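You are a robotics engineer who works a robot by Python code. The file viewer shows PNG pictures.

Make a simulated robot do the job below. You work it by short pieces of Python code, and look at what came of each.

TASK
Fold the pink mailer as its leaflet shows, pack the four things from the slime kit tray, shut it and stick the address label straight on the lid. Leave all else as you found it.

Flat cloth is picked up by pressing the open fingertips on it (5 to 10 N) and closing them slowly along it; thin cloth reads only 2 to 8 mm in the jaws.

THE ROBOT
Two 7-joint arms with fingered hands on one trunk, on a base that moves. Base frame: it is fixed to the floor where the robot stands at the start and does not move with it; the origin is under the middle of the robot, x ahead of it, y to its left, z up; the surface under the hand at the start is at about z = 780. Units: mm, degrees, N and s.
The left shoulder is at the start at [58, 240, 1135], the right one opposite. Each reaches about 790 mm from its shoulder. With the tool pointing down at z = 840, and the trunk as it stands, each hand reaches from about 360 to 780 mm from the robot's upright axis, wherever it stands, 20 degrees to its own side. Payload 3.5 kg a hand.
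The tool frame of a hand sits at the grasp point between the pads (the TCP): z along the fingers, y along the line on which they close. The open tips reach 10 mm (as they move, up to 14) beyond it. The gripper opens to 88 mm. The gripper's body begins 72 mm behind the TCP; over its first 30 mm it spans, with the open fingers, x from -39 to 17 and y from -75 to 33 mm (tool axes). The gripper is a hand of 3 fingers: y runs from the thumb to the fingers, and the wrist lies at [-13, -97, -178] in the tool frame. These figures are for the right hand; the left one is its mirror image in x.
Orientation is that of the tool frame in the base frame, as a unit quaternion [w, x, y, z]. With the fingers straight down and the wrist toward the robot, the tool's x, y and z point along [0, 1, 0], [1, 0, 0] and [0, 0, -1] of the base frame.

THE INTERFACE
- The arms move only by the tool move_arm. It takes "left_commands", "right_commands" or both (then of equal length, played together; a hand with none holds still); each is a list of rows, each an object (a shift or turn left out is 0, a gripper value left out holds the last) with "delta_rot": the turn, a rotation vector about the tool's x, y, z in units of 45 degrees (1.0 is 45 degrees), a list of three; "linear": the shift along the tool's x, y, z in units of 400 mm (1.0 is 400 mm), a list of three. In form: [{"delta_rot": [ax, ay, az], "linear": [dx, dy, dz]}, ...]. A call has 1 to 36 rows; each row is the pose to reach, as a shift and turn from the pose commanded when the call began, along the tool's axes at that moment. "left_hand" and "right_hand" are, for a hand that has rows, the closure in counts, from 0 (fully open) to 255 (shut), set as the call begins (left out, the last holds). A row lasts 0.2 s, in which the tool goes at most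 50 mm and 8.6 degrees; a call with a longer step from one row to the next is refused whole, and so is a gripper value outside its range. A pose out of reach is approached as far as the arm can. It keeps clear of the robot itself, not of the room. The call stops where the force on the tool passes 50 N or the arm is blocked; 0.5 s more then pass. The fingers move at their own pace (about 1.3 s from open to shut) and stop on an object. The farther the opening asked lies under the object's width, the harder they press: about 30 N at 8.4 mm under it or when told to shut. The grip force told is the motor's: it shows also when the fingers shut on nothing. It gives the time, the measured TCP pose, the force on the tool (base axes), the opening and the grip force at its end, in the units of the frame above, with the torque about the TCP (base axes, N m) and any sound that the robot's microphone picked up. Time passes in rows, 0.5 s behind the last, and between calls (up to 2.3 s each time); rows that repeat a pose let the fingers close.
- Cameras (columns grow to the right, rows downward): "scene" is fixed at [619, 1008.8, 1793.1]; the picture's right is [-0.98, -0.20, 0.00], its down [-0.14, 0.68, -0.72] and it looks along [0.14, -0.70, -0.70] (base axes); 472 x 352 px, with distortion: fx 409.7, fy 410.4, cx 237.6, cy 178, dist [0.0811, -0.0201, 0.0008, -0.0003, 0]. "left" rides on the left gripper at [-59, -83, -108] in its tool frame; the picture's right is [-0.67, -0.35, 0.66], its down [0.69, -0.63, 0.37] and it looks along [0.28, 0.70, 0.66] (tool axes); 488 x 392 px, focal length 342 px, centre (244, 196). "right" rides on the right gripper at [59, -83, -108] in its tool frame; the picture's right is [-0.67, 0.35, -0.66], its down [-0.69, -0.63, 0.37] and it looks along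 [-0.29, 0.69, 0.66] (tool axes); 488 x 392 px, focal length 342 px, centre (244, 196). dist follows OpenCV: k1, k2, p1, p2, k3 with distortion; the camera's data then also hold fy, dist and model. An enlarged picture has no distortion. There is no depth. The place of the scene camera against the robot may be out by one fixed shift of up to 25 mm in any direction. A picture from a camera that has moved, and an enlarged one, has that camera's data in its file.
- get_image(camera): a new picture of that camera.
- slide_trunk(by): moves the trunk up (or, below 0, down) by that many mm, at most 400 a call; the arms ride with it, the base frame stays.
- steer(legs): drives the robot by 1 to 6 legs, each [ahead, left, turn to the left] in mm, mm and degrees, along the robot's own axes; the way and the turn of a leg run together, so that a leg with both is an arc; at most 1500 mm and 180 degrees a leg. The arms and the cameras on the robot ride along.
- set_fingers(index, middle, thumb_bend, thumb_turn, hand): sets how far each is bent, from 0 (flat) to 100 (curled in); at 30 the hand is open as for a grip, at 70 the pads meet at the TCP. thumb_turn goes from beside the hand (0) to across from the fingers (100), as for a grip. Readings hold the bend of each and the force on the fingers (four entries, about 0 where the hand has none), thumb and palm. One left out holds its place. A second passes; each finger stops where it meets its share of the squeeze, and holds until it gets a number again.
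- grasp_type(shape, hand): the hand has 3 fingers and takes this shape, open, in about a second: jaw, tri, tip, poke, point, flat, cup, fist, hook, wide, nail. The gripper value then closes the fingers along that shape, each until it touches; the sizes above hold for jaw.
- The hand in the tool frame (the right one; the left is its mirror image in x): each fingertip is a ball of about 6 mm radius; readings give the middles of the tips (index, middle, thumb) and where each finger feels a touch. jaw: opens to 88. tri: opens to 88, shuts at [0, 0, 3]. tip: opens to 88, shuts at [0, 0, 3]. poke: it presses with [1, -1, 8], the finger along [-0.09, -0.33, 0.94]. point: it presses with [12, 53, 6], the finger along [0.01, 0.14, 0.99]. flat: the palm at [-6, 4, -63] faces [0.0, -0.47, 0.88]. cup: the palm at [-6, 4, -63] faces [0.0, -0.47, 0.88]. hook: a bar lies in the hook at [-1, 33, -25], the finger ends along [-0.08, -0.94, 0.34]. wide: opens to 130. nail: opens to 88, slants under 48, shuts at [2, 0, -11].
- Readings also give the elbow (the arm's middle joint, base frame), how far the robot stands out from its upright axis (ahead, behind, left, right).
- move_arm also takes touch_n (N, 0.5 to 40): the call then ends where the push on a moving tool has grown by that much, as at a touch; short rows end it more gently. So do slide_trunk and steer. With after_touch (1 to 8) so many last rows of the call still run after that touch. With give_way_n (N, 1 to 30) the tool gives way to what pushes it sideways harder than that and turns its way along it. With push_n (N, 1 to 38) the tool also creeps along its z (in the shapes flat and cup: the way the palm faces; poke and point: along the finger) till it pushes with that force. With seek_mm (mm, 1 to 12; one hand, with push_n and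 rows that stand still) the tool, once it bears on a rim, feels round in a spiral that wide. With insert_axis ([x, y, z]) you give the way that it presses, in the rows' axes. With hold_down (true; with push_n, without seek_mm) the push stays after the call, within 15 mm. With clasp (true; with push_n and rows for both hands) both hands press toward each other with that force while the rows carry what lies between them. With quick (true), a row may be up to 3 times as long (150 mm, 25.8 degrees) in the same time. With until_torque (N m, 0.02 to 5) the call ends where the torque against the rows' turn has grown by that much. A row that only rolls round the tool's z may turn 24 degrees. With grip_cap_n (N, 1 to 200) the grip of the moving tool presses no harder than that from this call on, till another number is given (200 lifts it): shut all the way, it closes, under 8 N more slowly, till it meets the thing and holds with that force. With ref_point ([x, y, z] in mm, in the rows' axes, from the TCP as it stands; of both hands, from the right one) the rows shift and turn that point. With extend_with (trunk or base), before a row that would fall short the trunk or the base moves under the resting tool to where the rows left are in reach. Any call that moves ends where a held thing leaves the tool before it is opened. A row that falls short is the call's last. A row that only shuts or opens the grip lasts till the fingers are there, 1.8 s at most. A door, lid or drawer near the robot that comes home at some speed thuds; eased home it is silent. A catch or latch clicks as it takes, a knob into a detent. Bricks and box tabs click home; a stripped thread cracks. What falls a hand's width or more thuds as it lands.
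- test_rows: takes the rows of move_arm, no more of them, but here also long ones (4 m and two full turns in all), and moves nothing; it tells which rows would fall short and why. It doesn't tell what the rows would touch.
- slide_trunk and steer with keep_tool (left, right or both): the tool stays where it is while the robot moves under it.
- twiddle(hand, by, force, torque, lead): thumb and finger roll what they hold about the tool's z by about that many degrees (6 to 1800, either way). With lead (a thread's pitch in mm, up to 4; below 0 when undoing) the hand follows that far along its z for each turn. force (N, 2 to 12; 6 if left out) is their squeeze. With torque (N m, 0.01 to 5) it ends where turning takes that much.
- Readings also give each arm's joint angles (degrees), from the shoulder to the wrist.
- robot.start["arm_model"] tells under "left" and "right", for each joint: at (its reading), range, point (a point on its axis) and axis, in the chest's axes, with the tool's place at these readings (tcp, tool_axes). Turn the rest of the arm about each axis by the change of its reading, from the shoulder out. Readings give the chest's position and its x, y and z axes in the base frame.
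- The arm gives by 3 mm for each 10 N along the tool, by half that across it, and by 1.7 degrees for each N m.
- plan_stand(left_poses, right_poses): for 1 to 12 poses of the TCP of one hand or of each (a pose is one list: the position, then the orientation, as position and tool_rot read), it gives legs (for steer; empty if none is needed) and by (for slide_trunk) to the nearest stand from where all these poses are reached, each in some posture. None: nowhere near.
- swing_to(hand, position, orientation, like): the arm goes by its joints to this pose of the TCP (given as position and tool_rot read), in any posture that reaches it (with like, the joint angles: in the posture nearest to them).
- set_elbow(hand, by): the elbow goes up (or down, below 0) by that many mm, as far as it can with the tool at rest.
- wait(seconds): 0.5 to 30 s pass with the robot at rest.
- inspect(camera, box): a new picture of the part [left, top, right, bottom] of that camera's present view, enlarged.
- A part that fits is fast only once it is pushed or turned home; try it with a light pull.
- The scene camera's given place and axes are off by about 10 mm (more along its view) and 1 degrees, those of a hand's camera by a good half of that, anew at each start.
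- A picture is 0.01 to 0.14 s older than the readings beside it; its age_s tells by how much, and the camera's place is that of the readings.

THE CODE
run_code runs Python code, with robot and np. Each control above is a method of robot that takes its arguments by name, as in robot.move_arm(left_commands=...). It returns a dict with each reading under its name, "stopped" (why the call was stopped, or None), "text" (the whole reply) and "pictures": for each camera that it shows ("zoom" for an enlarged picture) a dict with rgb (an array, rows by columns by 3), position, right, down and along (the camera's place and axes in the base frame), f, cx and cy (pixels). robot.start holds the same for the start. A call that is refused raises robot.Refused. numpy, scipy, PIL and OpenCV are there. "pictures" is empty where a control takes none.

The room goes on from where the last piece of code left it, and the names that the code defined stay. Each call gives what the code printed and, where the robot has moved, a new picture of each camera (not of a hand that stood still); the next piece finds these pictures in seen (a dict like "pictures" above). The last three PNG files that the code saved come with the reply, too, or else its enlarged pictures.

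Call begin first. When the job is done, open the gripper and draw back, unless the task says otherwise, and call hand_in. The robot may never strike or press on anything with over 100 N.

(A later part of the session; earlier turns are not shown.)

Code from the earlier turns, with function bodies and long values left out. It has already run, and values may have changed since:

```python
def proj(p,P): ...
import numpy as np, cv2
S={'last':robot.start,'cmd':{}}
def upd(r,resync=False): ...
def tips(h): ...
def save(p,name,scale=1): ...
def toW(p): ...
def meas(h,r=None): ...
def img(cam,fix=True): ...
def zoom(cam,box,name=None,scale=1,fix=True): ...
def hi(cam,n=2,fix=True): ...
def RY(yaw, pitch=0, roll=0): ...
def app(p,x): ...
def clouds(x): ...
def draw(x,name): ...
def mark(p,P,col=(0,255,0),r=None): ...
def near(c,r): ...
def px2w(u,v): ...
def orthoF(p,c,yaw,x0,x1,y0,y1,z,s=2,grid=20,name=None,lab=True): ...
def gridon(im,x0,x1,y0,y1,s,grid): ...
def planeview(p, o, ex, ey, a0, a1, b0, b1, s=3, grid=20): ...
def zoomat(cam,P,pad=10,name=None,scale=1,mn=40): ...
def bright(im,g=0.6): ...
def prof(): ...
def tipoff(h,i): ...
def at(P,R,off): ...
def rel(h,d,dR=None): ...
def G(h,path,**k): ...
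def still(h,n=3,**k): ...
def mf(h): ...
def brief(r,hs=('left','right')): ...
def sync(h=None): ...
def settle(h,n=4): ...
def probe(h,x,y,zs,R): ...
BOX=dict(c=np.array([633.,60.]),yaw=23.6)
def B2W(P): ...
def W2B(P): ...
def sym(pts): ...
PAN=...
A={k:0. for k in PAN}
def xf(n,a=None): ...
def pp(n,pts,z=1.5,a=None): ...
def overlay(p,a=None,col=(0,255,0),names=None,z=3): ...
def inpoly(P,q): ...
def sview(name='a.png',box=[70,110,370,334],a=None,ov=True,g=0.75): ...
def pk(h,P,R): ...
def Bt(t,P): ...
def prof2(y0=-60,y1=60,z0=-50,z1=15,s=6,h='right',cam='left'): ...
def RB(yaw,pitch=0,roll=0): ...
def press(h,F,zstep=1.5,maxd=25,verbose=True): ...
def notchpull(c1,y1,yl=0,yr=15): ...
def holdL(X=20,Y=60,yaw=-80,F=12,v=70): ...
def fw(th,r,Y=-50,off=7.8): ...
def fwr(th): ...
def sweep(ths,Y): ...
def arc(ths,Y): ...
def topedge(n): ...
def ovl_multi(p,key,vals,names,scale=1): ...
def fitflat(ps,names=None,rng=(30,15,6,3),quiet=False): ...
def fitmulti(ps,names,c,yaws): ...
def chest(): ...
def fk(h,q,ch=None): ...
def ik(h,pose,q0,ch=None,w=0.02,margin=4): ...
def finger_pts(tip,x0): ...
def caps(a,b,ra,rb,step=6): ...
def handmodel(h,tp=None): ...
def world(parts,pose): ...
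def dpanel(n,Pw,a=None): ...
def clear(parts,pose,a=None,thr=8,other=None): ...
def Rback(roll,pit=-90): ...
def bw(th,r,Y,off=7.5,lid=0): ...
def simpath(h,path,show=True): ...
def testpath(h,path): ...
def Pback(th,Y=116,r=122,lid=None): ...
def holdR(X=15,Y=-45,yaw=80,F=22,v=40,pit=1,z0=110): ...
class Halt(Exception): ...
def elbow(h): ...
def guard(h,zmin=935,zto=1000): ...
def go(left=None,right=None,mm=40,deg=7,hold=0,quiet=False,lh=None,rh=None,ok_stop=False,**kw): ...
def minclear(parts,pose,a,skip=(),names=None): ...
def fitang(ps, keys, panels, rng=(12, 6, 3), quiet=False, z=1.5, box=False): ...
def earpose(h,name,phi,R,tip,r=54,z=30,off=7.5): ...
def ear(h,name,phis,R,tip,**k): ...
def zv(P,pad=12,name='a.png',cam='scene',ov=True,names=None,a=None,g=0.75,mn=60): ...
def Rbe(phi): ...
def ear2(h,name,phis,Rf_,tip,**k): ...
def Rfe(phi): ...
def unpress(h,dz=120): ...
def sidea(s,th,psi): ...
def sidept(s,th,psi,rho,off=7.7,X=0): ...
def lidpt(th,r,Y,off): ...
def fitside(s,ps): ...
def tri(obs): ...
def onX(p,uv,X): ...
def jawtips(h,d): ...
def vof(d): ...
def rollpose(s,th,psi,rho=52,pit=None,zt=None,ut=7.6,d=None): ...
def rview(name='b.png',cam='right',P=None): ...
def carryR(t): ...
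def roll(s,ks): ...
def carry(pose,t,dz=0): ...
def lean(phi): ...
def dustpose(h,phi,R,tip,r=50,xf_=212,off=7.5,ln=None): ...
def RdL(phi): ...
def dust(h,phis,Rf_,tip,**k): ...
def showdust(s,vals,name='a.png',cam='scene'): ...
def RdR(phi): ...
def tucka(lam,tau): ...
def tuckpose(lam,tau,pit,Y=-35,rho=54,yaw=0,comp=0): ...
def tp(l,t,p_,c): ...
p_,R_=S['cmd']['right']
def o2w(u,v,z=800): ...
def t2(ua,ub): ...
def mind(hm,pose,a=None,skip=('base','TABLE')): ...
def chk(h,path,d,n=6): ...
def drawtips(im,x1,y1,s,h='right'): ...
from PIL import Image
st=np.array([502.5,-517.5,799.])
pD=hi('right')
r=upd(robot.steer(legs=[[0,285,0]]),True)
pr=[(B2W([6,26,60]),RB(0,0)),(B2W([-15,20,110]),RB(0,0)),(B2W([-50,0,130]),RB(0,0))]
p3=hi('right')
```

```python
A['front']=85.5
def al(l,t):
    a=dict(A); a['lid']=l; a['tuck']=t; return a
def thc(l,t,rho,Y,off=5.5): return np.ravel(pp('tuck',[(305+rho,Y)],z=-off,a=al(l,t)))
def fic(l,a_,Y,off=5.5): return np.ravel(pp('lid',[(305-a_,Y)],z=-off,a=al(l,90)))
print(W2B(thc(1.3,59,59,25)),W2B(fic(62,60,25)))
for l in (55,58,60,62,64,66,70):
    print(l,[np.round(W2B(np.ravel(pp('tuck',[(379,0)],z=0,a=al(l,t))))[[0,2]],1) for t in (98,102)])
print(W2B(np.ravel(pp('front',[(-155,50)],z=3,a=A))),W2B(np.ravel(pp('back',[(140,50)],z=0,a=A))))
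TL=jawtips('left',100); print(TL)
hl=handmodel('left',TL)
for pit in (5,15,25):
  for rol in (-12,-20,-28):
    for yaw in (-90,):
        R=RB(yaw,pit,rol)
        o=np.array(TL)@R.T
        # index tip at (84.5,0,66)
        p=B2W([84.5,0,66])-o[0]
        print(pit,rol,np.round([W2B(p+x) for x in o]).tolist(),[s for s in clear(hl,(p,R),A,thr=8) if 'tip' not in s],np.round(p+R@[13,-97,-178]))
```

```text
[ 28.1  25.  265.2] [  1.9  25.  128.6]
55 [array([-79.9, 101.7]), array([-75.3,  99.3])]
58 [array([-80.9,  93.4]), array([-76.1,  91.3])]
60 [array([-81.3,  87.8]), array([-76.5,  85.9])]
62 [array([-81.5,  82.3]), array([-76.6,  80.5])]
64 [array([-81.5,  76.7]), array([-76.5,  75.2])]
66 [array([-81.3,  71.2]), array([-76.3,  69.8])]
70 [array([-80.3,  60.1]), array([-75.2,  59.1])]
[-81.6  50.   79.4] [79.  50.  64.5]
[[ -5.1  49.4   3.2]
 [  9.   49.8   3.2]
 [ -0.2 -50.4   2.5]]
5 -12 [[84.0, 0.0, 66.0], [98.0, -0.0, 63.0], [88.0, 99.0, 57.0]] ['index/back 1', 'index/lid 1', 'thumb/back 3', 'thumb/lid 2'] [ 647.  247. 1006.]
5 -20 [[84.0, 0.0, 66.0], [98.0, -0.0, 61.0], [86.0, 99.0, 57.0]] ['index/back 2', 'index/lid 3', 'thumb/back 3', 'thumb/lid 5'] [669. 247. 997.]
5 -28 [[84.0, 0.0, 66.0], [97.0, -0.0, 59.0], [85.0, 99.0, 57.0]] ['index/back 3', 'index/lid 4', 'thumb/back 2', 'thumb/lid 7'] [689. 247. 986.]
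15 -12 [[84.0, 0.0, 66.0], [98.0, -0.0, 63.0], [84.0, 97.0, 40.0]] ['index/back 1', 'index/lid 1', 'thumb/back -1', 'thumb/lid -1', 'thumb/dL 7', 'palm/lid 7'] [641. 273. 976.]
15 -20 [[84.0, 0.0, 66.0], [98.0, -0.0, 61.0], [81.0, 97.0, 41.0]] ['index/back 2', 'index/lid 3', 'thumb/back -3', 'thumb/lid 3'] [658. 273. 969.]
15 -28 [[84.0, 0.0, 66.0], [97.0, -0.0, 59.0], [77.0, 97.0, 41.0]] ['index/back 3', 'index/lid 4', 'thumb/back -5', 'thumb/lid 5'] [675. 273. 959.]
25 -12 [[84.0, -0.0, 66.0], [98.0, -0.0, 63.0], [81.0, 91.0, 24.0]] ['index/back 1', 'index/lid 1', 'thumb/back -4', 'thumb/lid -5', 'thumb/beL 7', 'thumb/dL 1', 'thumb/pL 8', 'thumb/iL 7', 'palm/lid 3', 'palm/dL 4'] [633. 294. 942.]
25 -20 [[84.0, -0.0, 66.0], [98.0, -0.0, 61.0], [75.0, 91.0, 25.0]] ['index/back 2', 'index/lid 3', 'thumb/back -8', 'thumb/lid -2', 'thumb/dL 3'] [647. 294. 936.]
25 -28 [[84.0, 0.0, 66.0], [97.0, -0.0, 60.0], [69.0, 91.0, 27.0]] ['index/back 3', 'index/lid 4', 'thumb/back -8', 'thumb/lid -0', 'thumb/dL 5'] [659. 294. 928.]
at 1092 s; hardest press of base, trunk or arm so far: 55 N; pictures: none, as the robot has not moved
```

```python
pr=[(B2W([-50,-20,200]),RB(5,0)),(B2W([-45,-30,300]),RB(10,5))]
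print(chk('right',pr,54))
print(testpath('right',pr)); simpath('right',pr)
pr=[(B2W([-52,-20,190]),RB(5,0))]
assert testpath('right',pr)
G('right',pr,quiet=True)
r=upd(robot.slide_trunk(by=50),True); print(r['stopped'],r['chest position'],meas('right')[0])
r=upd(robot.steer(legs=[[0,0,-18]]),True)
print(r['stopped'], toW([*r['robot x, y, heading'][:2],0]), r['robot x, y, heading'][2], meas('right')[0], meas('left')[0])
r=upd(robot.steer(legs=[[-8,95,0]]),True)
print(r['stopped'], toW([*r['robot x, y, heading'][:2],0]), r['robot x, y, heading'][2], meas('right')[0], meas('left')[0])
```

```text
[(18.0, 'middle/tuck 18'), (10.0, 'middle/tuck 10')]
every row is in reach
True
0 [  86.   19.  -57.   99.   87. -130.  127.] 0.0 [ 347. -218. 1045.]
4 [  98.   26.  -47.  101.  101. -135.  120.] 0.0 [ 355. -236. 1124.]
every row is in reach
None [200.6, 355.3, 1155.3] [ 458.7   65.7 1018.8]
None [-40.1  -2.9   0. ] -38.0 [ 452.2  -92.3 1020.8] [ 511.3  306.8 1048.5]
None [-17.4  97.    0. ] -37.8 [ 474.7    0.1 1019.7] [ 532.5  401.3 1048.7]
at 1097 s; hardest press of base, trunk or arm so far: 55 N; pictures: scene, right, left
```

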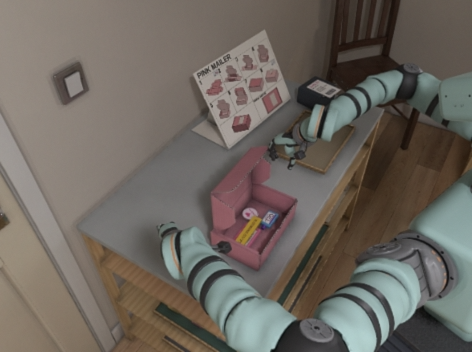

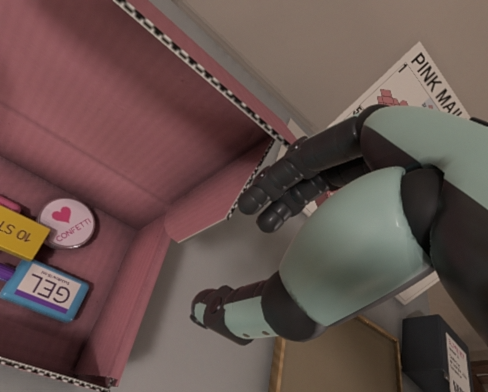

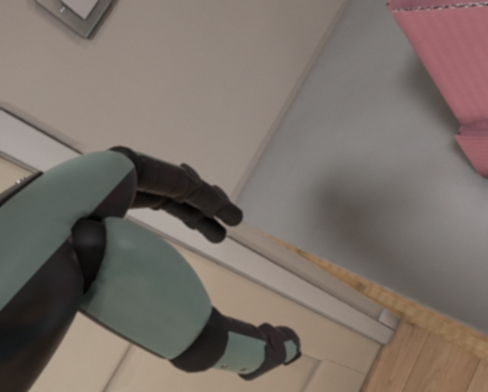

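```python
print(mind(handmodel('right',jawtips('right',54)),S['cmd']['right']))
D=80; TR=np.array(jawtips('right',D)); print(TR)
YR=22
def closepose(l,t,rho,pit=None,foff=5.5):
    th=thc(l,t,rho,YR)
    # finger contact on lid at the distance D from the thumb
    aa=np.linspace(-5,120,1251)
    P=np.array([fic(l,a_,YR,foff) for a_ in (aa[0],aa[-1])]); P=P[0]+np.outer((aa-aa[0])/(aa[-1]-aa[0]),P[1]-P[0])
    dv=(TR[0]+TR[1])/2-TR[2]; dd=np.hypot(dv[1],dv[2]); p0=np.degrees(np.arctan2(dv[2],dv[1]))
    dist=np.linalg.norm(P-th,axis=1); i=np.where(dist<=dd)[0]; i=i[-1] if len(i) else 0
    v=P[i]-th; pc=np.degrees(np.arctan2(v[2],v[0]))+p0
    p_=pc if pit is None else max(pit,pc)
    R=RB(0,p_)
    return (th-R@TR[2],R),aa[i],p_,pc
sched=[(1.3,59),(3,68),(6,77),(10,84),(15,88),(20,88),(25,88),(30,88),(35,88),(40,88),(45,90),(49,94),(53,99),(56,102),(59,102),(62,102),(65,102)]
hr=handmodel('right',TR)
path=[];rho=59;prev=None
for l,t in sched:
    pit=np.interp(l,[0,20,40],[5,0,-4])
    for it in range(3):
        pose,a_,p_,pc=closepose(l,t,rho if prev is None else prev[0]-np.radians((l+t-p_)-prev[1])*6,pit)
    r_=rho if prev is None else prev[0]-np.radians((l+t-p_)-prev[1])*6
    prev=(r_,l+t-p_)
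    path.append(pose)
    print(l,t,'rho %.1f a %.1f pitch %.1f (%.1f)'%(r_,a_,p_,pc),np.round(W2B(pose[0])),[s for s in clear(hr,pose,al(l,t),thr=5) if 'tip' not in s])
app=[(B2W([-50,-60,260]),RB(-10,0)),(B2W([-45,-20,310]),RB(0,5)),(path[0][0]+[0,0,35],path[0][1])]
print(chk('right',app[:2],54))
print(testpath('right',app+path[::2])); simpath('right',app+path[::2])
```

```text
(-1.0, 'index/tuck -1')
[[  5.1  39.4   3.2]
 [ -9.   39.8   3.2]
 [  0.2 -40.4   2.5]]
1.3 59 rho 59.0 a 22.6 pitch 4.7 (-46.2) [ 68.  22. 271.] []
3 68 rho 57.8 a 26.9 pitch 4.2 (-40.5) [ 59.  22. 261.] []
6 77 rho 56.5 a 32.8 pitch 3.5 (-34.9) [ 48.  22. 248.] []
10 84 rho 55.2 a 38.7 pitch 2.5 (-30.0) [ 38.  22. 235.] []
15 88 rho 54.2 a 43.0 pitch 1.2 (-25.4) [ 26.  22. 223.] []
20 88 rho 53.5 a 43.7 pitch 0.0 (-21.1) [ 15.  22. 214.] []
25 88 rho 52.9 a 44.5 pitch -1.0 (-16.8) [  4.  22. 204.] []
30 88 rho 52.3 a 45.2 pitch -2.0 (-12.5) [ -5.  22. 193.] []
35 88 rho 51.6 a 45.9 pitch -3.0 (-8.1) [-14.  22. 182.] []
40 88 rho 51.0 a 46.5 pitch -3.7 (-3.7) [-22.  22. 170.] ['thumb/tuck 5']
45 90 rho 50.8 a 48.2 pitch 1.3 (1.3) [-28.  22. 159.] ['thumb/tuck 4']
49 94 rho 50.4 a 51.8 pitch 5.3 (5.3) [-31.  22. 149.] ['thumb/tuck 4']
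53 99 rho 49.8 a 56.7 pitch 8.8 (8.8) [-32.  22. 139.] ['thumb/tuck 3']
56 102 rho 49.5 a 59.7 pitch 11.3 (11.3) [-32.  22. 132.] ['thumb/tuck 3']
59 102 rho 49.5 a 59.7 pitch 14.3 (14.3) [-35.  22. 126.] ['thumb/tuck 3']
62 102 rho 49.5 a 59.7 pitch 17.3 (17.3) [-37.  22. 120.] ['thumb/tuck 3']
65 102 rho 49.5 a 59.7 pitch 20.3 (20.3) [-39.  22. 114.] ['thumb/tuck 3']
[(-1.0, 'index/tuck -1'), (17.0, 'index/tuck 17')]
every row is in reach
True
0 [ 103.   27.  -72.   99.   94. -106.  120.] 0.0 [ 264. -240. 1213.]
4 [107.  16. -67.  78.  87. -97.  98.] 0.0 [ 276. -178. 1217.]
8 [103.   6. -69.  63.  80. -87.  89.] 0.0 [ 281. -137. 1183.]
12 [ 94.  11. -77.  85.  75. -92. 108.] 0.0 [ 278. -173. 1140.]
15 [ 87.  10. -88.  94.  46. -96. 127.] 0.0 [ 270. -181. 1094.]
at 1097 s; hardest press of base, trunk or arm so far: 55 N; pictures: scene
```

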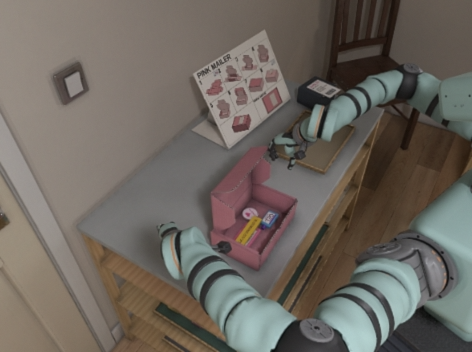

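```python
print(S['last']['right_finger forces'])
G('right',[(B2W([-55,-80,245]),RB(-12,0))],mm=15)
RL=RB(-89,10,-18)
oL=np.array(TL)@RL.T
pL=B2W([85,0,66])-oL[0]
print(np.round([W2B(pL+x) for x in oL]))
pl=[(np.array([600,330,1020.]),RB(-65,10,-10)),(pL+[35,40,110],RL),(pL+[15,0,0],RL)]
print(chk('left',pl,100))
print(testpath('left',pl)); simpath('left',pl)
```

```text
[0.0, 0.1, 0.1, 0.0, 0.0, 0.1]
t=1098.4
  r p=[ 453.9    4.2 1024.5] e=[-0.5 -0.4 -0.2] F=[-0.  -0.5 -1.5] w=41.7 ff=[0.0, 0.0, 0.0, 0.0, 0.0, 0.0]
  hardest press of base, trunk or arm so far: 55 N
  stops so far: 3
[[85.  0. 66.]
 [98. -0. 62.]
 [83. 98. 49.]]
[(40, ''), (32.0, 'indextip/lid 32'), (13.0, 'thumbtip/back 13')]
every row is in reach
True
0 [ 60. 119. -66. 111. 137. -32. -14.] 0.0 [ 195.  569. 1278.]
4 [ 59.  91. -54.  78. 160. -71. -33.] 0.0 [ 306.  537. 1190.]
8 [ 71.  61. -57.  52. 160. -93. -33.] 0.0 [ 395.  420. 1129.]
12 [ 67.  40. -56.  32. 154. -91. -46.] 0.0 [ 403.  333. 1063.]
at 1098 s; hardest press of base, trunk or arm so far: 55 N; pictures: scene, right
```

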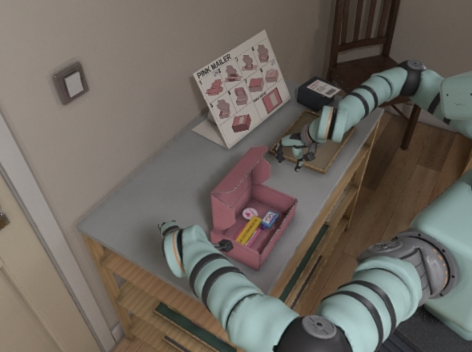

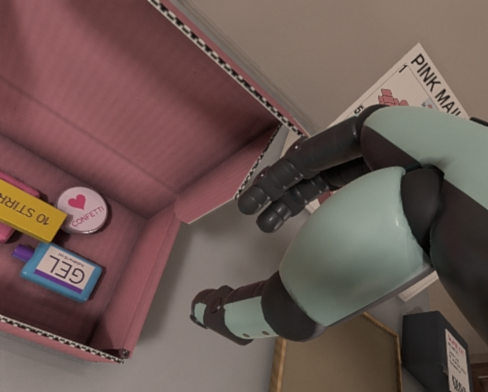

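```python
RL=RB(-90.2,10,-18)
oL=np.array(TL)@RL.T
pL=B2W([85,0,66])-oL[0]
pl=[(np.array([600,330,1020.]),RB(-65,10,-10)),(pL+[35,40,110],RL),(pL+[15,0,0],RL)]
assert testpath('left',pl)
G('left',pl[:2],mm=30,lh=0,grip_cap_n=200,quiet=True)
G('left',pl[2:],mm=15)
print(np.round([W2B(x) for x in tips('left')],1),elbow('left'),S['last']['left_joint angles'])
sview('a.png',[170,120,320,280])
```

```text
every row is in reach
t=1103.8
  l p=[611.9 135.3 837.9] e=[-0.9  0.8 -0.9] F=[-0.1  0.2  0.2] w=87.9 ff=[0.0, 0.1, 0.1, 0.0, 0.0, 0.1]
  hardest press of base, trunk or arm so far: 55 N
  stops so far: 3
[[ 99.    1.7  66.1]
 [112.2   0.4  59.8]
 [ 99.  101.   48.9]] [ 397.6  336.3 1045.9] [62.8, 37.6, -37.4, 34.9, 138.5, -97.9, -40.3]
at 1104 s; hardest press of base, trunk or arm so far: 55 N; pictures: scene, left, a.png
```

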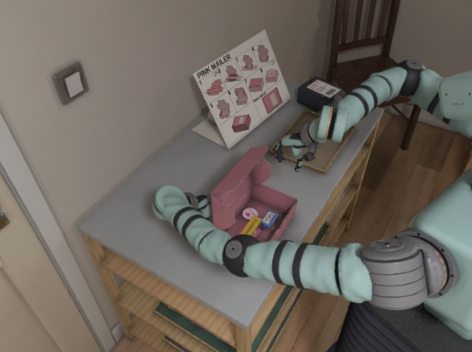

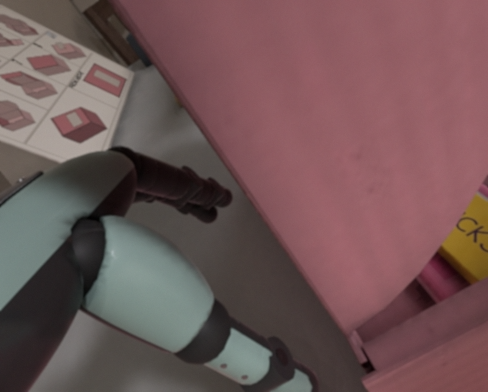

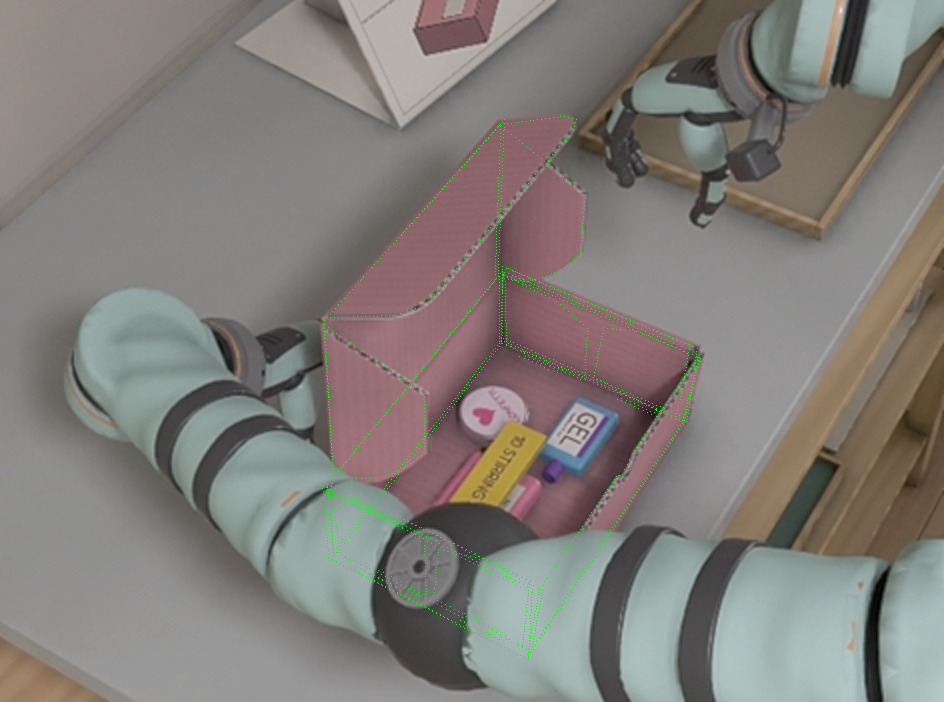

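```python
for dx in (6,3,1.5,0,-1.5,-3):
    G('left',[(pL+[dx,0,0],RL)],mm=4,quiet=True)
    ff=S['last']['left_finger forces']; print(dx,ff,S['last'].get('left_touch'),np.round([W2B(x)[0] for x in tips('left')],1))
    if max(ff)>0.3: break
pl_=img('left'); save(pl_,'a.png',2)
```

```text
6 [0.0, 0.1, 0.0, 0.0, 0.0, 0.0] None [ 90.7 103.9  90.7]
3 [0.0, 0.0, 0.0, 0.0, 0.0, 0.0] None [ 88.1 101.3  88.2]
1.5 [0.0, 0.0, 0.0, 0.0, 0.0, 0.1] None [ 87.  100.2  87.1]
0 [0.0, 0.1, 0.0, 0.0, 0.1, 0.0] None [84.5 97.6 85.3]
-1.5 [0.0, 0.0, 0.0, 0.1, 0.1, 0.1] None [84.4 97.6 85.2]
-3 [0.1, 0.0, 0.0, 0.0, 0.0, 0.1] None [81.3 94.5 82.1]
at 1107 s; hardest press of base, trunk or arm so far: 55 N; pictures: scene, left, a.png
```

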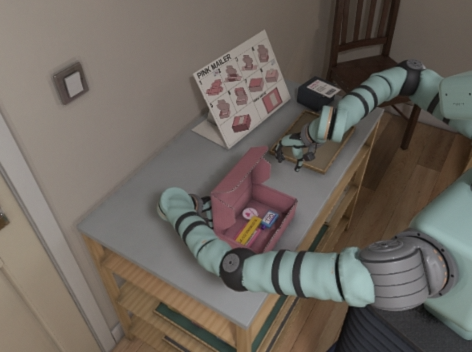

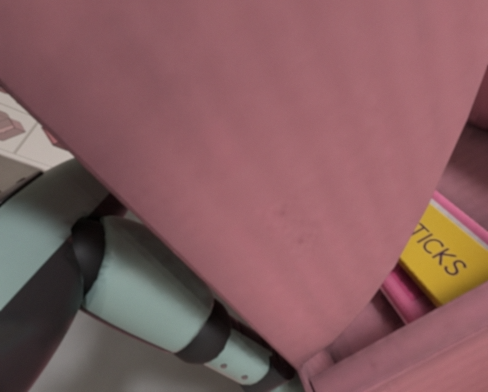

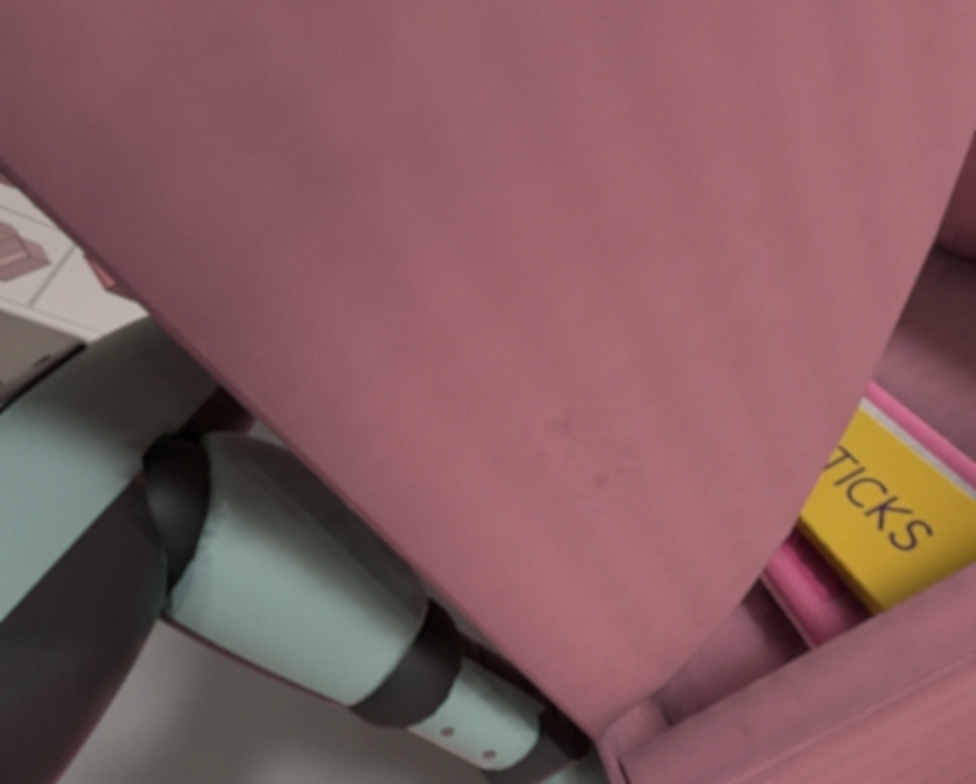

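```python
for dx in (-4,-5,-6,-7,-8):
    G('left',[(pL+[dx,0,0],RL)],mm=4,quiet=True)
    ff=S['last']['left_finger forces']; print(dx,ff,S['last'].get('left_touch'),np.round([W2B(x)[0] for x in tips('left')],1))
    if max(ff)>0.25: break
sview('a.png',[200,135,320,275])
```

```text
-4 [0.3, 0.0, 0.0, 0.0, 0.4, 0.0] [[-9.7, 49.5, 4.1], None, [-6.0, -51.7, 2.6]] [80.3 93.5 80.9]
at 1108 s; hardest press of base, trunk or arm so far: 55 N; pictures: scene, a.png
```

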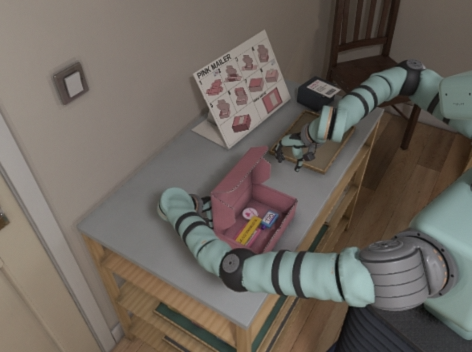

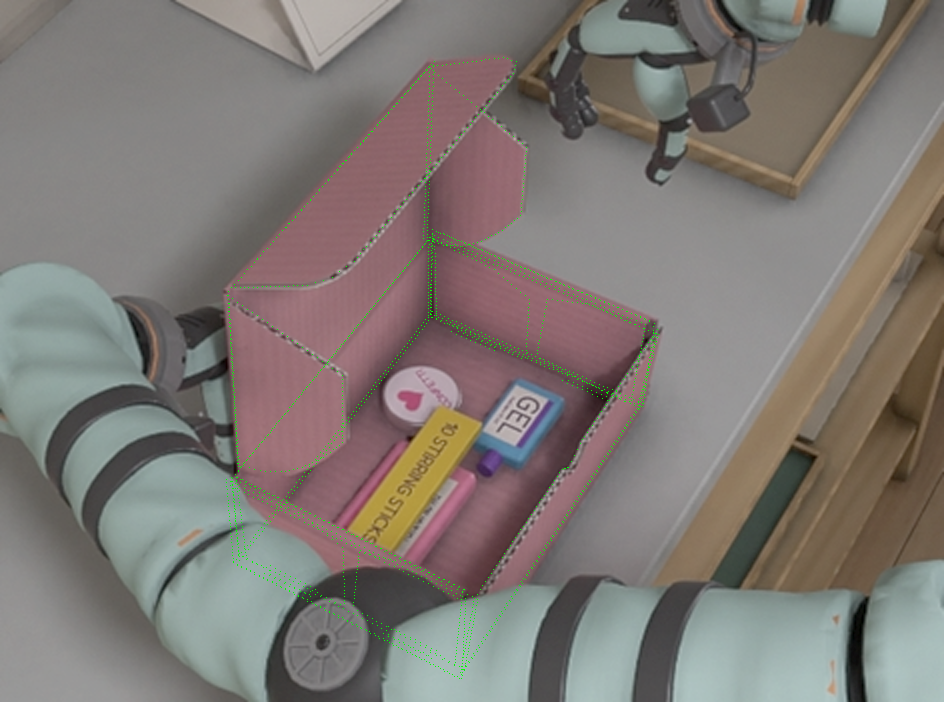

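```python
BOX['c']=np.array([507.5,85.]); A['back']=90.3; A['front']=86.5; A['lid']=0.5
YAWR=5
def closepose(l,t,rho,pit=None,foff=5.5,toff=5.5):
    th=thc(l,t,rho,YR,toff)
    aa=np.linspace(-5,120,1251)
    P=np.array([fic(l,a_,YR+7,foff) for a_ in (aa[0],aa[-1])]); P=P[0]+np.outer((aa-aa[0])/(aa[-1]-aa[0]),P[1]-P[0])
    dv=(TR[0]+TR[1])/2-TR[2]; dd=np.hypot(dv[1],dv[2]); p0=np.degrees(np.arctan2(dv[2],dv[1]))
    dist=np.linalg.norm(P-th,axis=1); i=np.where(dist<=dd)[0]; i=i[-1] if len(i) else 0
    v=P[i]-th; pc=np.degrees(np.arctan2(v[2],np.hypot(v[0],v[1])))+p0
    p_=pc if pit is None else max(pit,pc)
    R=RB(YAWR,p_)
    return (th-R@TR[2],R),aa[i],p_,pc
sched=[(0.5,59),(3,68),(6,77),(10,84),(15,88),(20,88),(25,88),(30,88),(35,88),(40,88),(45,90),(49,94),(53,99),(56,103),(59,103),(62,103),(65,103)]
path=[];prev=None;RHO=[]
for l,t in sched:
    pit=np.interp(l,[0,20,40],[5,0,-4])
    r_=59
    for it in range(3):
        pose,a_,p_,pc=closepose(l,t,r_,pit)
        if prev is not None: r_=prev[0]-np.radians((l+t-p_)-prev[1])*6
    prev=(r_,l+t-p_); RHO.append(r_)
    path.append(pose)
app=[(B2W([-52,-60,275]),RB(-5,0)),(B2W([-45,-20,315]),RB(5,5)),(path[0][0]+[0,0,40],path[0][1]),(path[0][0]+[5,0,8],path[0][1])]
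print(chk('right',app[:2],54))
assert testpath('right',app+path[::2])
G('right',app[:2],mm=25,grip_cap_n=200,quiet=True)
print(chk('right',app[2:],D))
G('right',app[2:],mm=20,rh=vof(D),hold=2)
print(S['last']['right_fingertips'],S['last']['right_joint angles'])
sview('a.png',[190,110,320,260])
```

```text
[(15.0, 'index/tuck 15'), (24.0, 'index/tuck 24')]
every row is in reach
[(32.0, 'thumbtip/tuck 32'), (8.0, 'thumbtip/tuck 8')]
t=1111.9
  r p=[ 578.7  112.6 1059.4] e=[-0.6  1.7  0.2] F=[-0.3 -0.1 -0.2] w=67.5 ff=[0.0, 0.0, 0.1, 0.0, 0.0, 0.0]
  left_touch: [[-9.7, 48.5, 4.0], None, None]
  hardest press of base, trunk or arm so far: 55 N
  stops so far: 3
[[5.1, 40.4, 3.3], [-9.2, 38.7, 2.8], [-0.2, -41.5, 3.0]] [105.4, 4.7, -64.6, 56.4, 80.4, -84.2, 77.8]
at 1112 s; hardest press of base, trunk or arm so far: 55 N; pictures: scene, right, a.png
```

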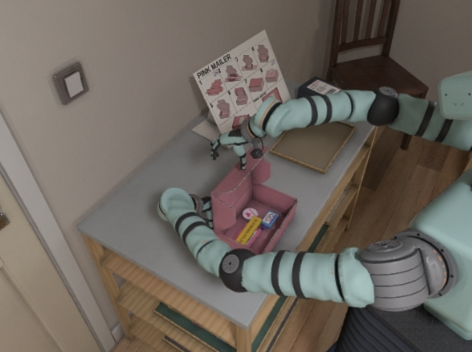

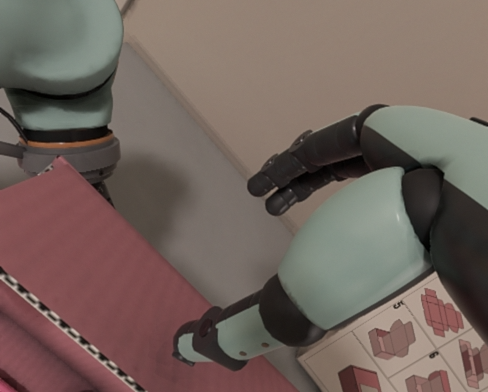

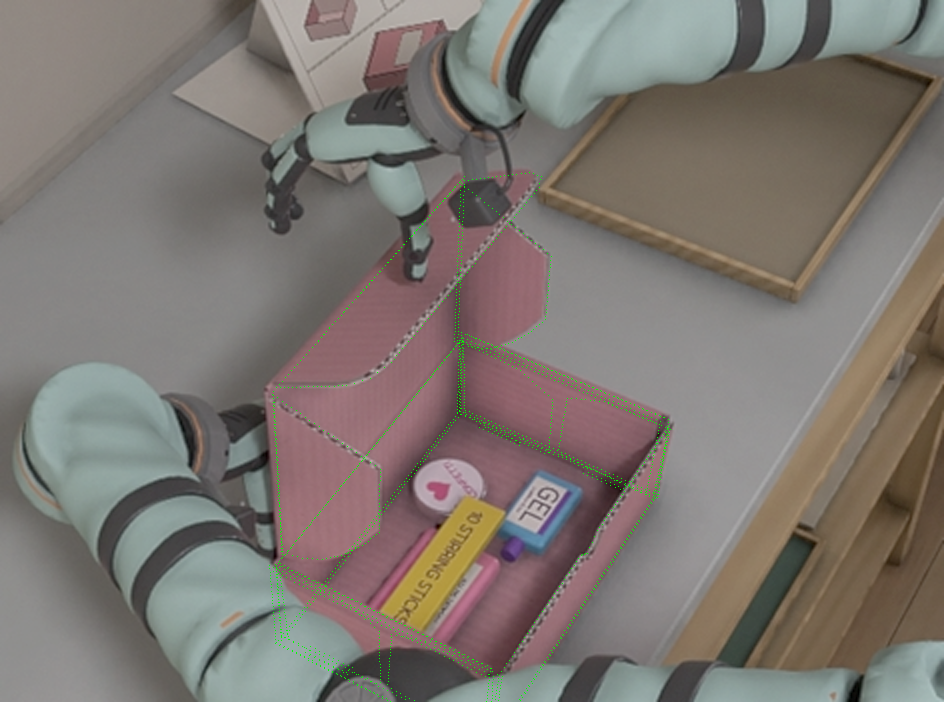

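```python
def scfit(l,t,name='a.png',box=[190,120,320,270],fit=True):
    c=BOX['c'].copy(); a0=dict(A)
    BOX['c']=np.array([510,85.]); A.update(lid=l,tuck=t)
    try:
        ps=zoom('scene',box)
        if fit: print(fitang([ps],['lid','tuck'],['lid','tuck'],quiet=True))
        res=(A['lid'],A['tuck'])
        Image.fromarray(bright(np.array(overlay(ps,dict(A),names=['lid','tuck','dL','dR','front'])),0.75)).save(name)
    finally:
        BOX['c']=c; A.clear(); A.update(a0)
    return res
for i in range(0,5):
    G('right',[path[i]],mm=5,deg=2,quiet=True,touch_n=12)
    print(sched[i],S['last']['right_finger forces'],S['last']['right_contact_force'],S['last']['left_finger forces'])
print(scfit(*sched[4]))
```

```text
(0.5, 59) [0.0, 0.0, 0.0, 0.0, 0.2, 0.0] [0.6, -0.4, 0.2] [0.4, 0.0, 0.0, 0.1, 0.0, 0.1]
(3, 68) [0.1, 0.0, 0.0, 0.1, 1.0, 0.2] [-0.7, -0.8, 0.9] [0.3, 0.1, 0.1, 0.0, 0.0, 0.0]
(6, 77) [0.0, 0.0, 0.1, 0.0, 1.5, 0.0] [0.2, -0.1, 1.2] [0.3, 0.0, 0.0, 0.0, 0.1, 0.1]
(10, 84) [0.0, 0.1, 0.0, 0.0, 1.9, 0.1] [0.0, 0.5, 2.0] [0.2, 0.0, 0.1, 0.1, 0.0, 0.0]
(15, 88) [0.1, 0.0, 0.0, 0.0, 2.2, 0.0] [-0.2, 0.0, 1.2] [0.3, 0.0, 0.1, 0.0, 0.1, 0.0]
None
(np.float64(16.638685669231528), np.float64(83.6334118018492))
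at 1118 s; hardest press of base, trunk or arm so far: 55 N; pictures: scene, right, a.png
```

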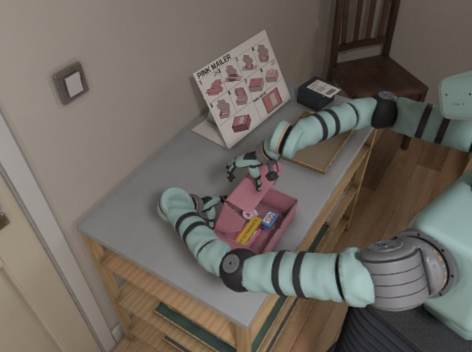

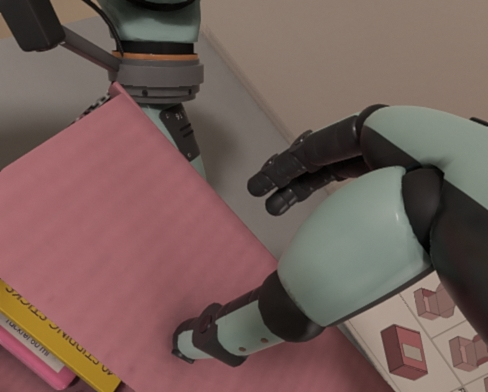

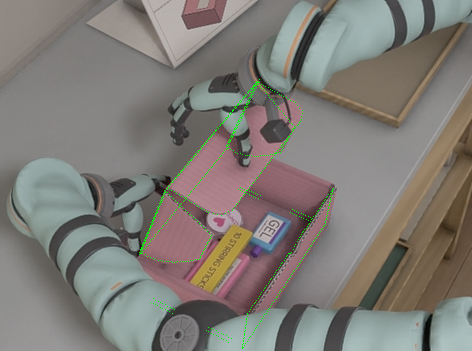

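```python
def scfit(l,t,name='a.png',box=[200,150,310,270],fit=True):
    c=BOX['c'].copy(); a0=dict(A)
    BOX['c']=np.array([510,85.]); A.update(lid=l,tuck=t)
    try:
        ps=zoom('scene',box)
        if fit: fitang([ps],['lid','tuck'],['lid','tuck'],quiet=True)
        res=(round(float(A['lid']),1),round(float(A['tuck']),1))
        sview(name,box,dict(A),ov=False)
    finally:
        BOX['c']=c; A.clear(); A.update(a0)
    return res
def rfit(l,t,name='b.png'):
    a0=dict(A); A.update(lid=l,tuck=t)
    try:
        p=hi('right')
        fitang([p],['lid','tuck'],['tuck'],quiet=True,rng=(6,3),z=0)
        res=(round(float(A['lid']),1),round(float(A['tuck']),1))
        Image.fromarray(bright(np.array(overlay(p,dict(A),names=['tuck','front'],z=0)),0.75)).save(name)
    finally:
        A.clear(); A.update(a0)
    return res
for i in range(5,10):
    G('right',[path[i]],mm=5,deg=2,quiet=True,touch_n=12)
    print(sched[i],S['last']['right_finger forces'],S['last']['right_contact_force'],S['last']['left_finger forces'])
print(scfit(*sched[9]),rfit(*sched[9]))
save(img('left'),'c.png',2)
```

```text
(20, 88) [0.0, 0.1, 0.0, 0.0, 2.1, 0.1] [-0.3, 0.1, 2.1] [0.3, 0.0, 0.1, 0.1, 0.1, 0.0]
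(25, 88) [0.0, 0.0, 0.0, 0.0, 2.3, 0.0] [0.4, 0.1, 1.5] [0.3, 0.1, 0.0, 0.1, 0.1, 0.0]
(30, 88) [0.0, 0.0, 0.0, 0.1, 2.4, 0.1] [-0.7, -0.9, 2.6] [0.2, 0.2, 0.1, 0.1, 0.0, 0.1]
(35, 88) [0.0, 0.0, 0.0, 0.0, 2.3, 0.1] [-1.2, -0.9, 2.4] [0.3, 0.1, 0.0, 0.0, 0.0, 0.0]
(40, 88) [0.0, 0.0, 0.0, 0.0, 2.1, 0.1] [-0.3, -0.3, 3.0] [0.2, 0.1, 0.0, 0.1, 0.1, 0.1]
(40.6, 81.8) (47.8, 89.8)
at 1123 s; hardest press of base, trunk or arm so far: 55 N; pictures: scene, right, a.png, b.png, c.png
```

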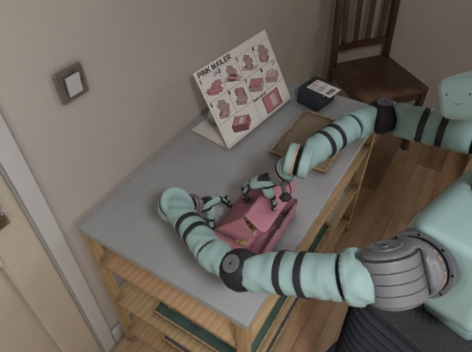

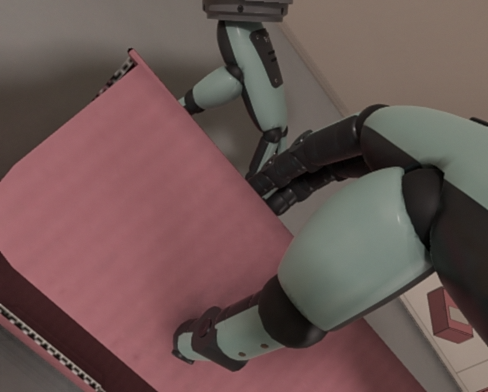

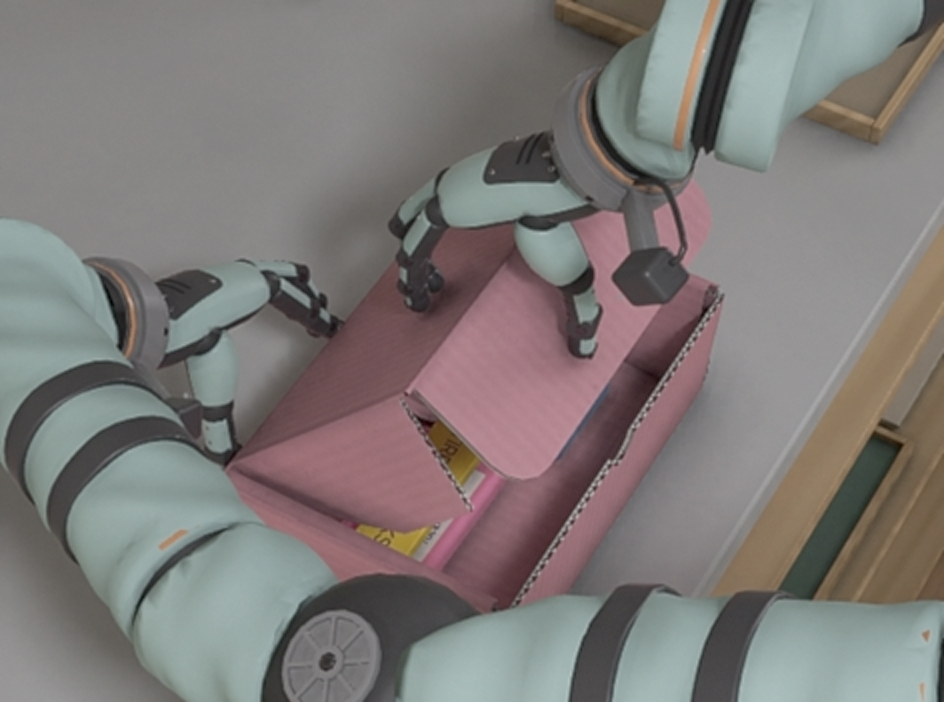

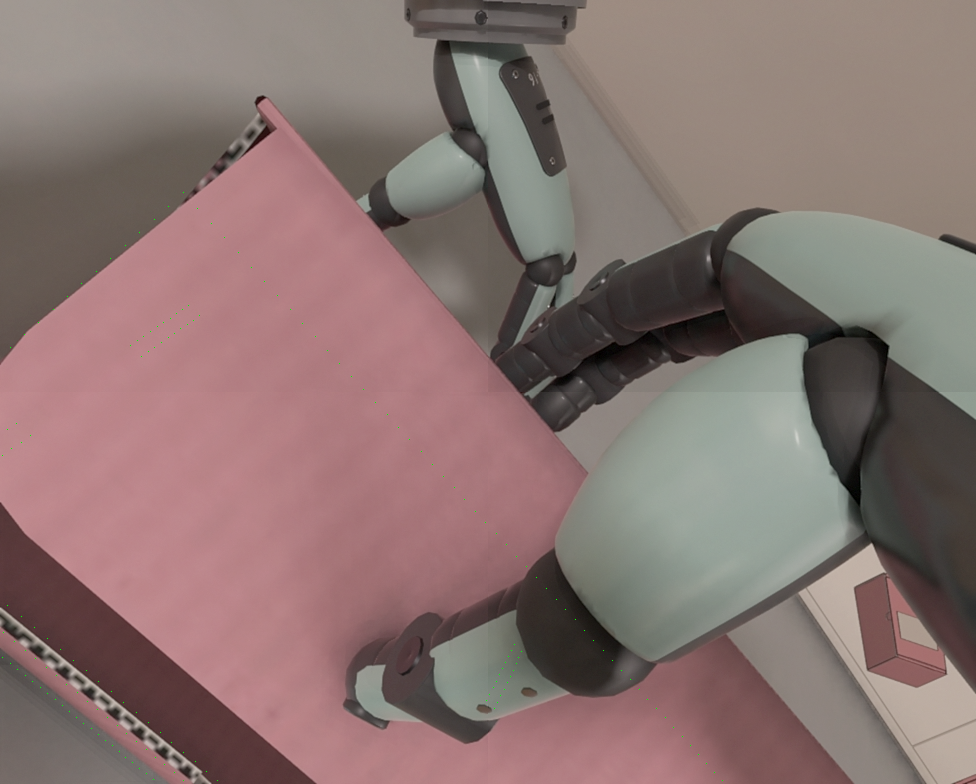

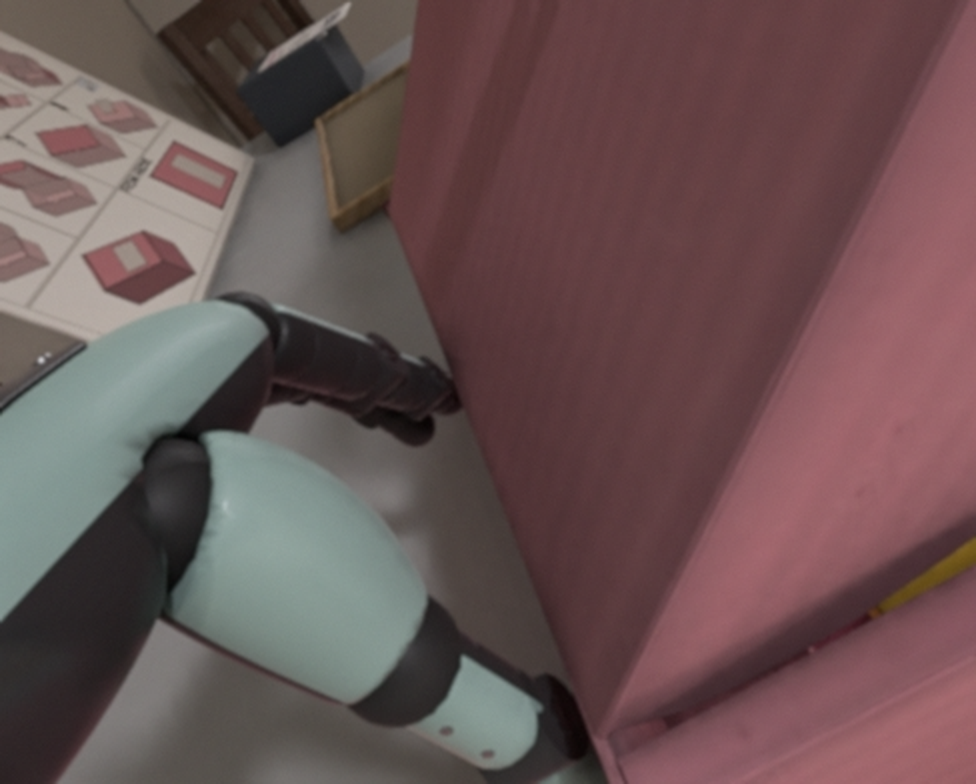

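```python
pR=hi('right'); pS=zoom('scene',[200,150,310,270]); print(pS['rgb'].shape)
from scipy.optimize import least_squares
def fitpts(p,obs,l0,t0,box=None):
    def f(x):
        out=[]
        for (pan,uv3,z),uv in obs:
            P=np.ravel(pp(pan,[uv3],z=z,a=al(x[0],x[1])))
            if box is not None: P=P+box
            out+=list(np.ravel(proj(p,P))-uv)
        return out
    s=least_squares(f,[l0,t0]); return np.round(s.x,1),np.round(s.fun,1)
obsR=[(('lid',(305,107),0),(262,100)),(('tuck',(360,103),0),(22,338)),(('tuck',(379,84),0),(24,535))]
print(fitpts(pR,obsR,40,85))
obsS=[(('tuck',(305,103),0),np.array([413,392])/2),(('tuck',(379,84),0),np.array([548,468])/2)]
print(fitpts(pS,obsS,40,85,np.array([2.5,0,0])))
print(np.round([W2B(x) for x in tips('right')],1), W2B(thc(40,88,RHO[9],YR)))
for l,t in ((40,88),(41,84),(42,82)):
    print(l,t,[np.round(np.ravel(proj(pR,np.ravel(pp(pan,[u],z=z,a=al(l,t)))))) for (pan,u,z),_ in obsR])
```

```text
(351, 472, 3)
(array([41. , 92.9]), array([ -3.8,  -3.8, -12.7,   4.9, -10.2, -33.1]))
(array([41.6, 81.3]), array([-1.1, -2.3,  1.3,  2.2]))
[[ 13.8  35.  163.6]
 [ 13.4  20.6 164.2]
 [-67.4  23.4 168.9]] [-64.8  22.  167.8]
40 88 [array([271.,  86.]), array([  5., 334.]), array([  4., 505.])]
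41 84 [array([258.,  96.]), array([-16., 345.]), array([-20., 522.])]
42 82 [array([246., 107.]), array([-33., 356.]), array([-38., 536.])]
at 1123 s; hardest press of base, trunk or arm so far: 55 N; pictures: 1418_zoom.png, 1419_zoom.png, 1420_zoom.png
```

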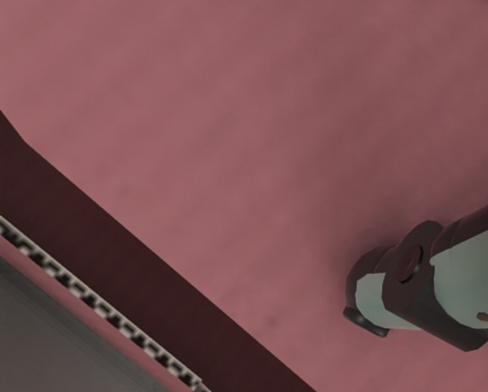

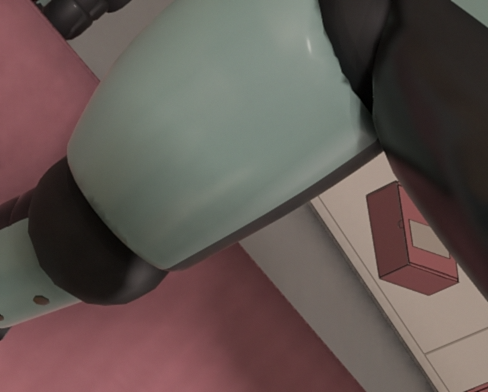

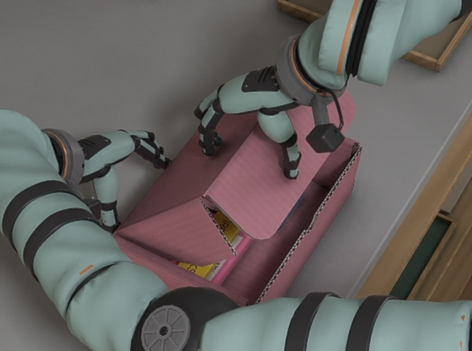

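```python
def est():
    T=[W2B(x) for x in tips('right')]
    th=T[2]
    return np.round(T[2],1),np.round((T[0]+T[1])/2,1)
for i,to in ((10,4.5),(11,3.5),(12,2.8),(13,2.5)):
    l,t=sched[i]
    pose=closepose(l,t,RHO[i],None,5.5,to)[0]
    G('right',[pose],mm=4,deg=2,quiet=True,touch_n=12)
    print(sched[i],S['last']['right_finger forces'],S['last']['right_contact_force'],S['last']['left_finger forces'],est(),np.round(W2B(thc(l,t,RHO[i],YR)),1))
print(scfit(*sched[13]))
pR=hi('right'); save(pR,'b.png')
print(np.round([W2B(x) for x in tips('left')],1))
```

```text
(45, 90) [0.1, 0.0, 0.0, 0.1, 2.7, 0.0] [-1.5, 0.6, 1.9] [0.3, 0.1, 0.1, 0.1, 0.0, 0.0] (array([-70.6,  21.8, 154.7]), array([  9.3,  26.4, 156.7])) [-70.8  22.  153.8]
(49, 94) [0.1, 0.0, 0.0, 0.0, 3.0, 0.1] [-2.0, 0.8, 2.1] [0.3, 0.0, 0.0, 0.0, 0.1, 0.0] (array([-72.3,  24.4, 140.8]), array([  8. ,  29.2, 147.8])) [-72.9  22.  141.1]
(53, 99) [0.1, 0.0, 0.1, 0.0, 3.2, 0.1] [-2.7, 0.1, 3.3] [0.7, 0.0, 0.0, 0.0, 0.2, 0.0] (array([-72. ,  22.6, 128.4]), array([  7.8,  27.3, 140.2])) [-73.   22.  128.3]
(56, 103) [0.0, 0.0, 0.0, 0.1, 3.3, 0.1] [-2.3, 0.5, 2.2] [0.6, 0.1, 0.0, 0.1, 0.4, 0.0] (array([-70.6,  22.5, 118.2]), array([  7.8,  27.4, 133.6])) [-72.2  22.  119. ]
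(61.8, 98.2)
[[83.  -0.4 69.1]
 [96.  -0.5 63. ]
 [83.9 99.9 51.7]]
at 1127 s; hardest press of base, trunk or arm so far: 55 N; pictures: scene, right, a.png, b.png
```

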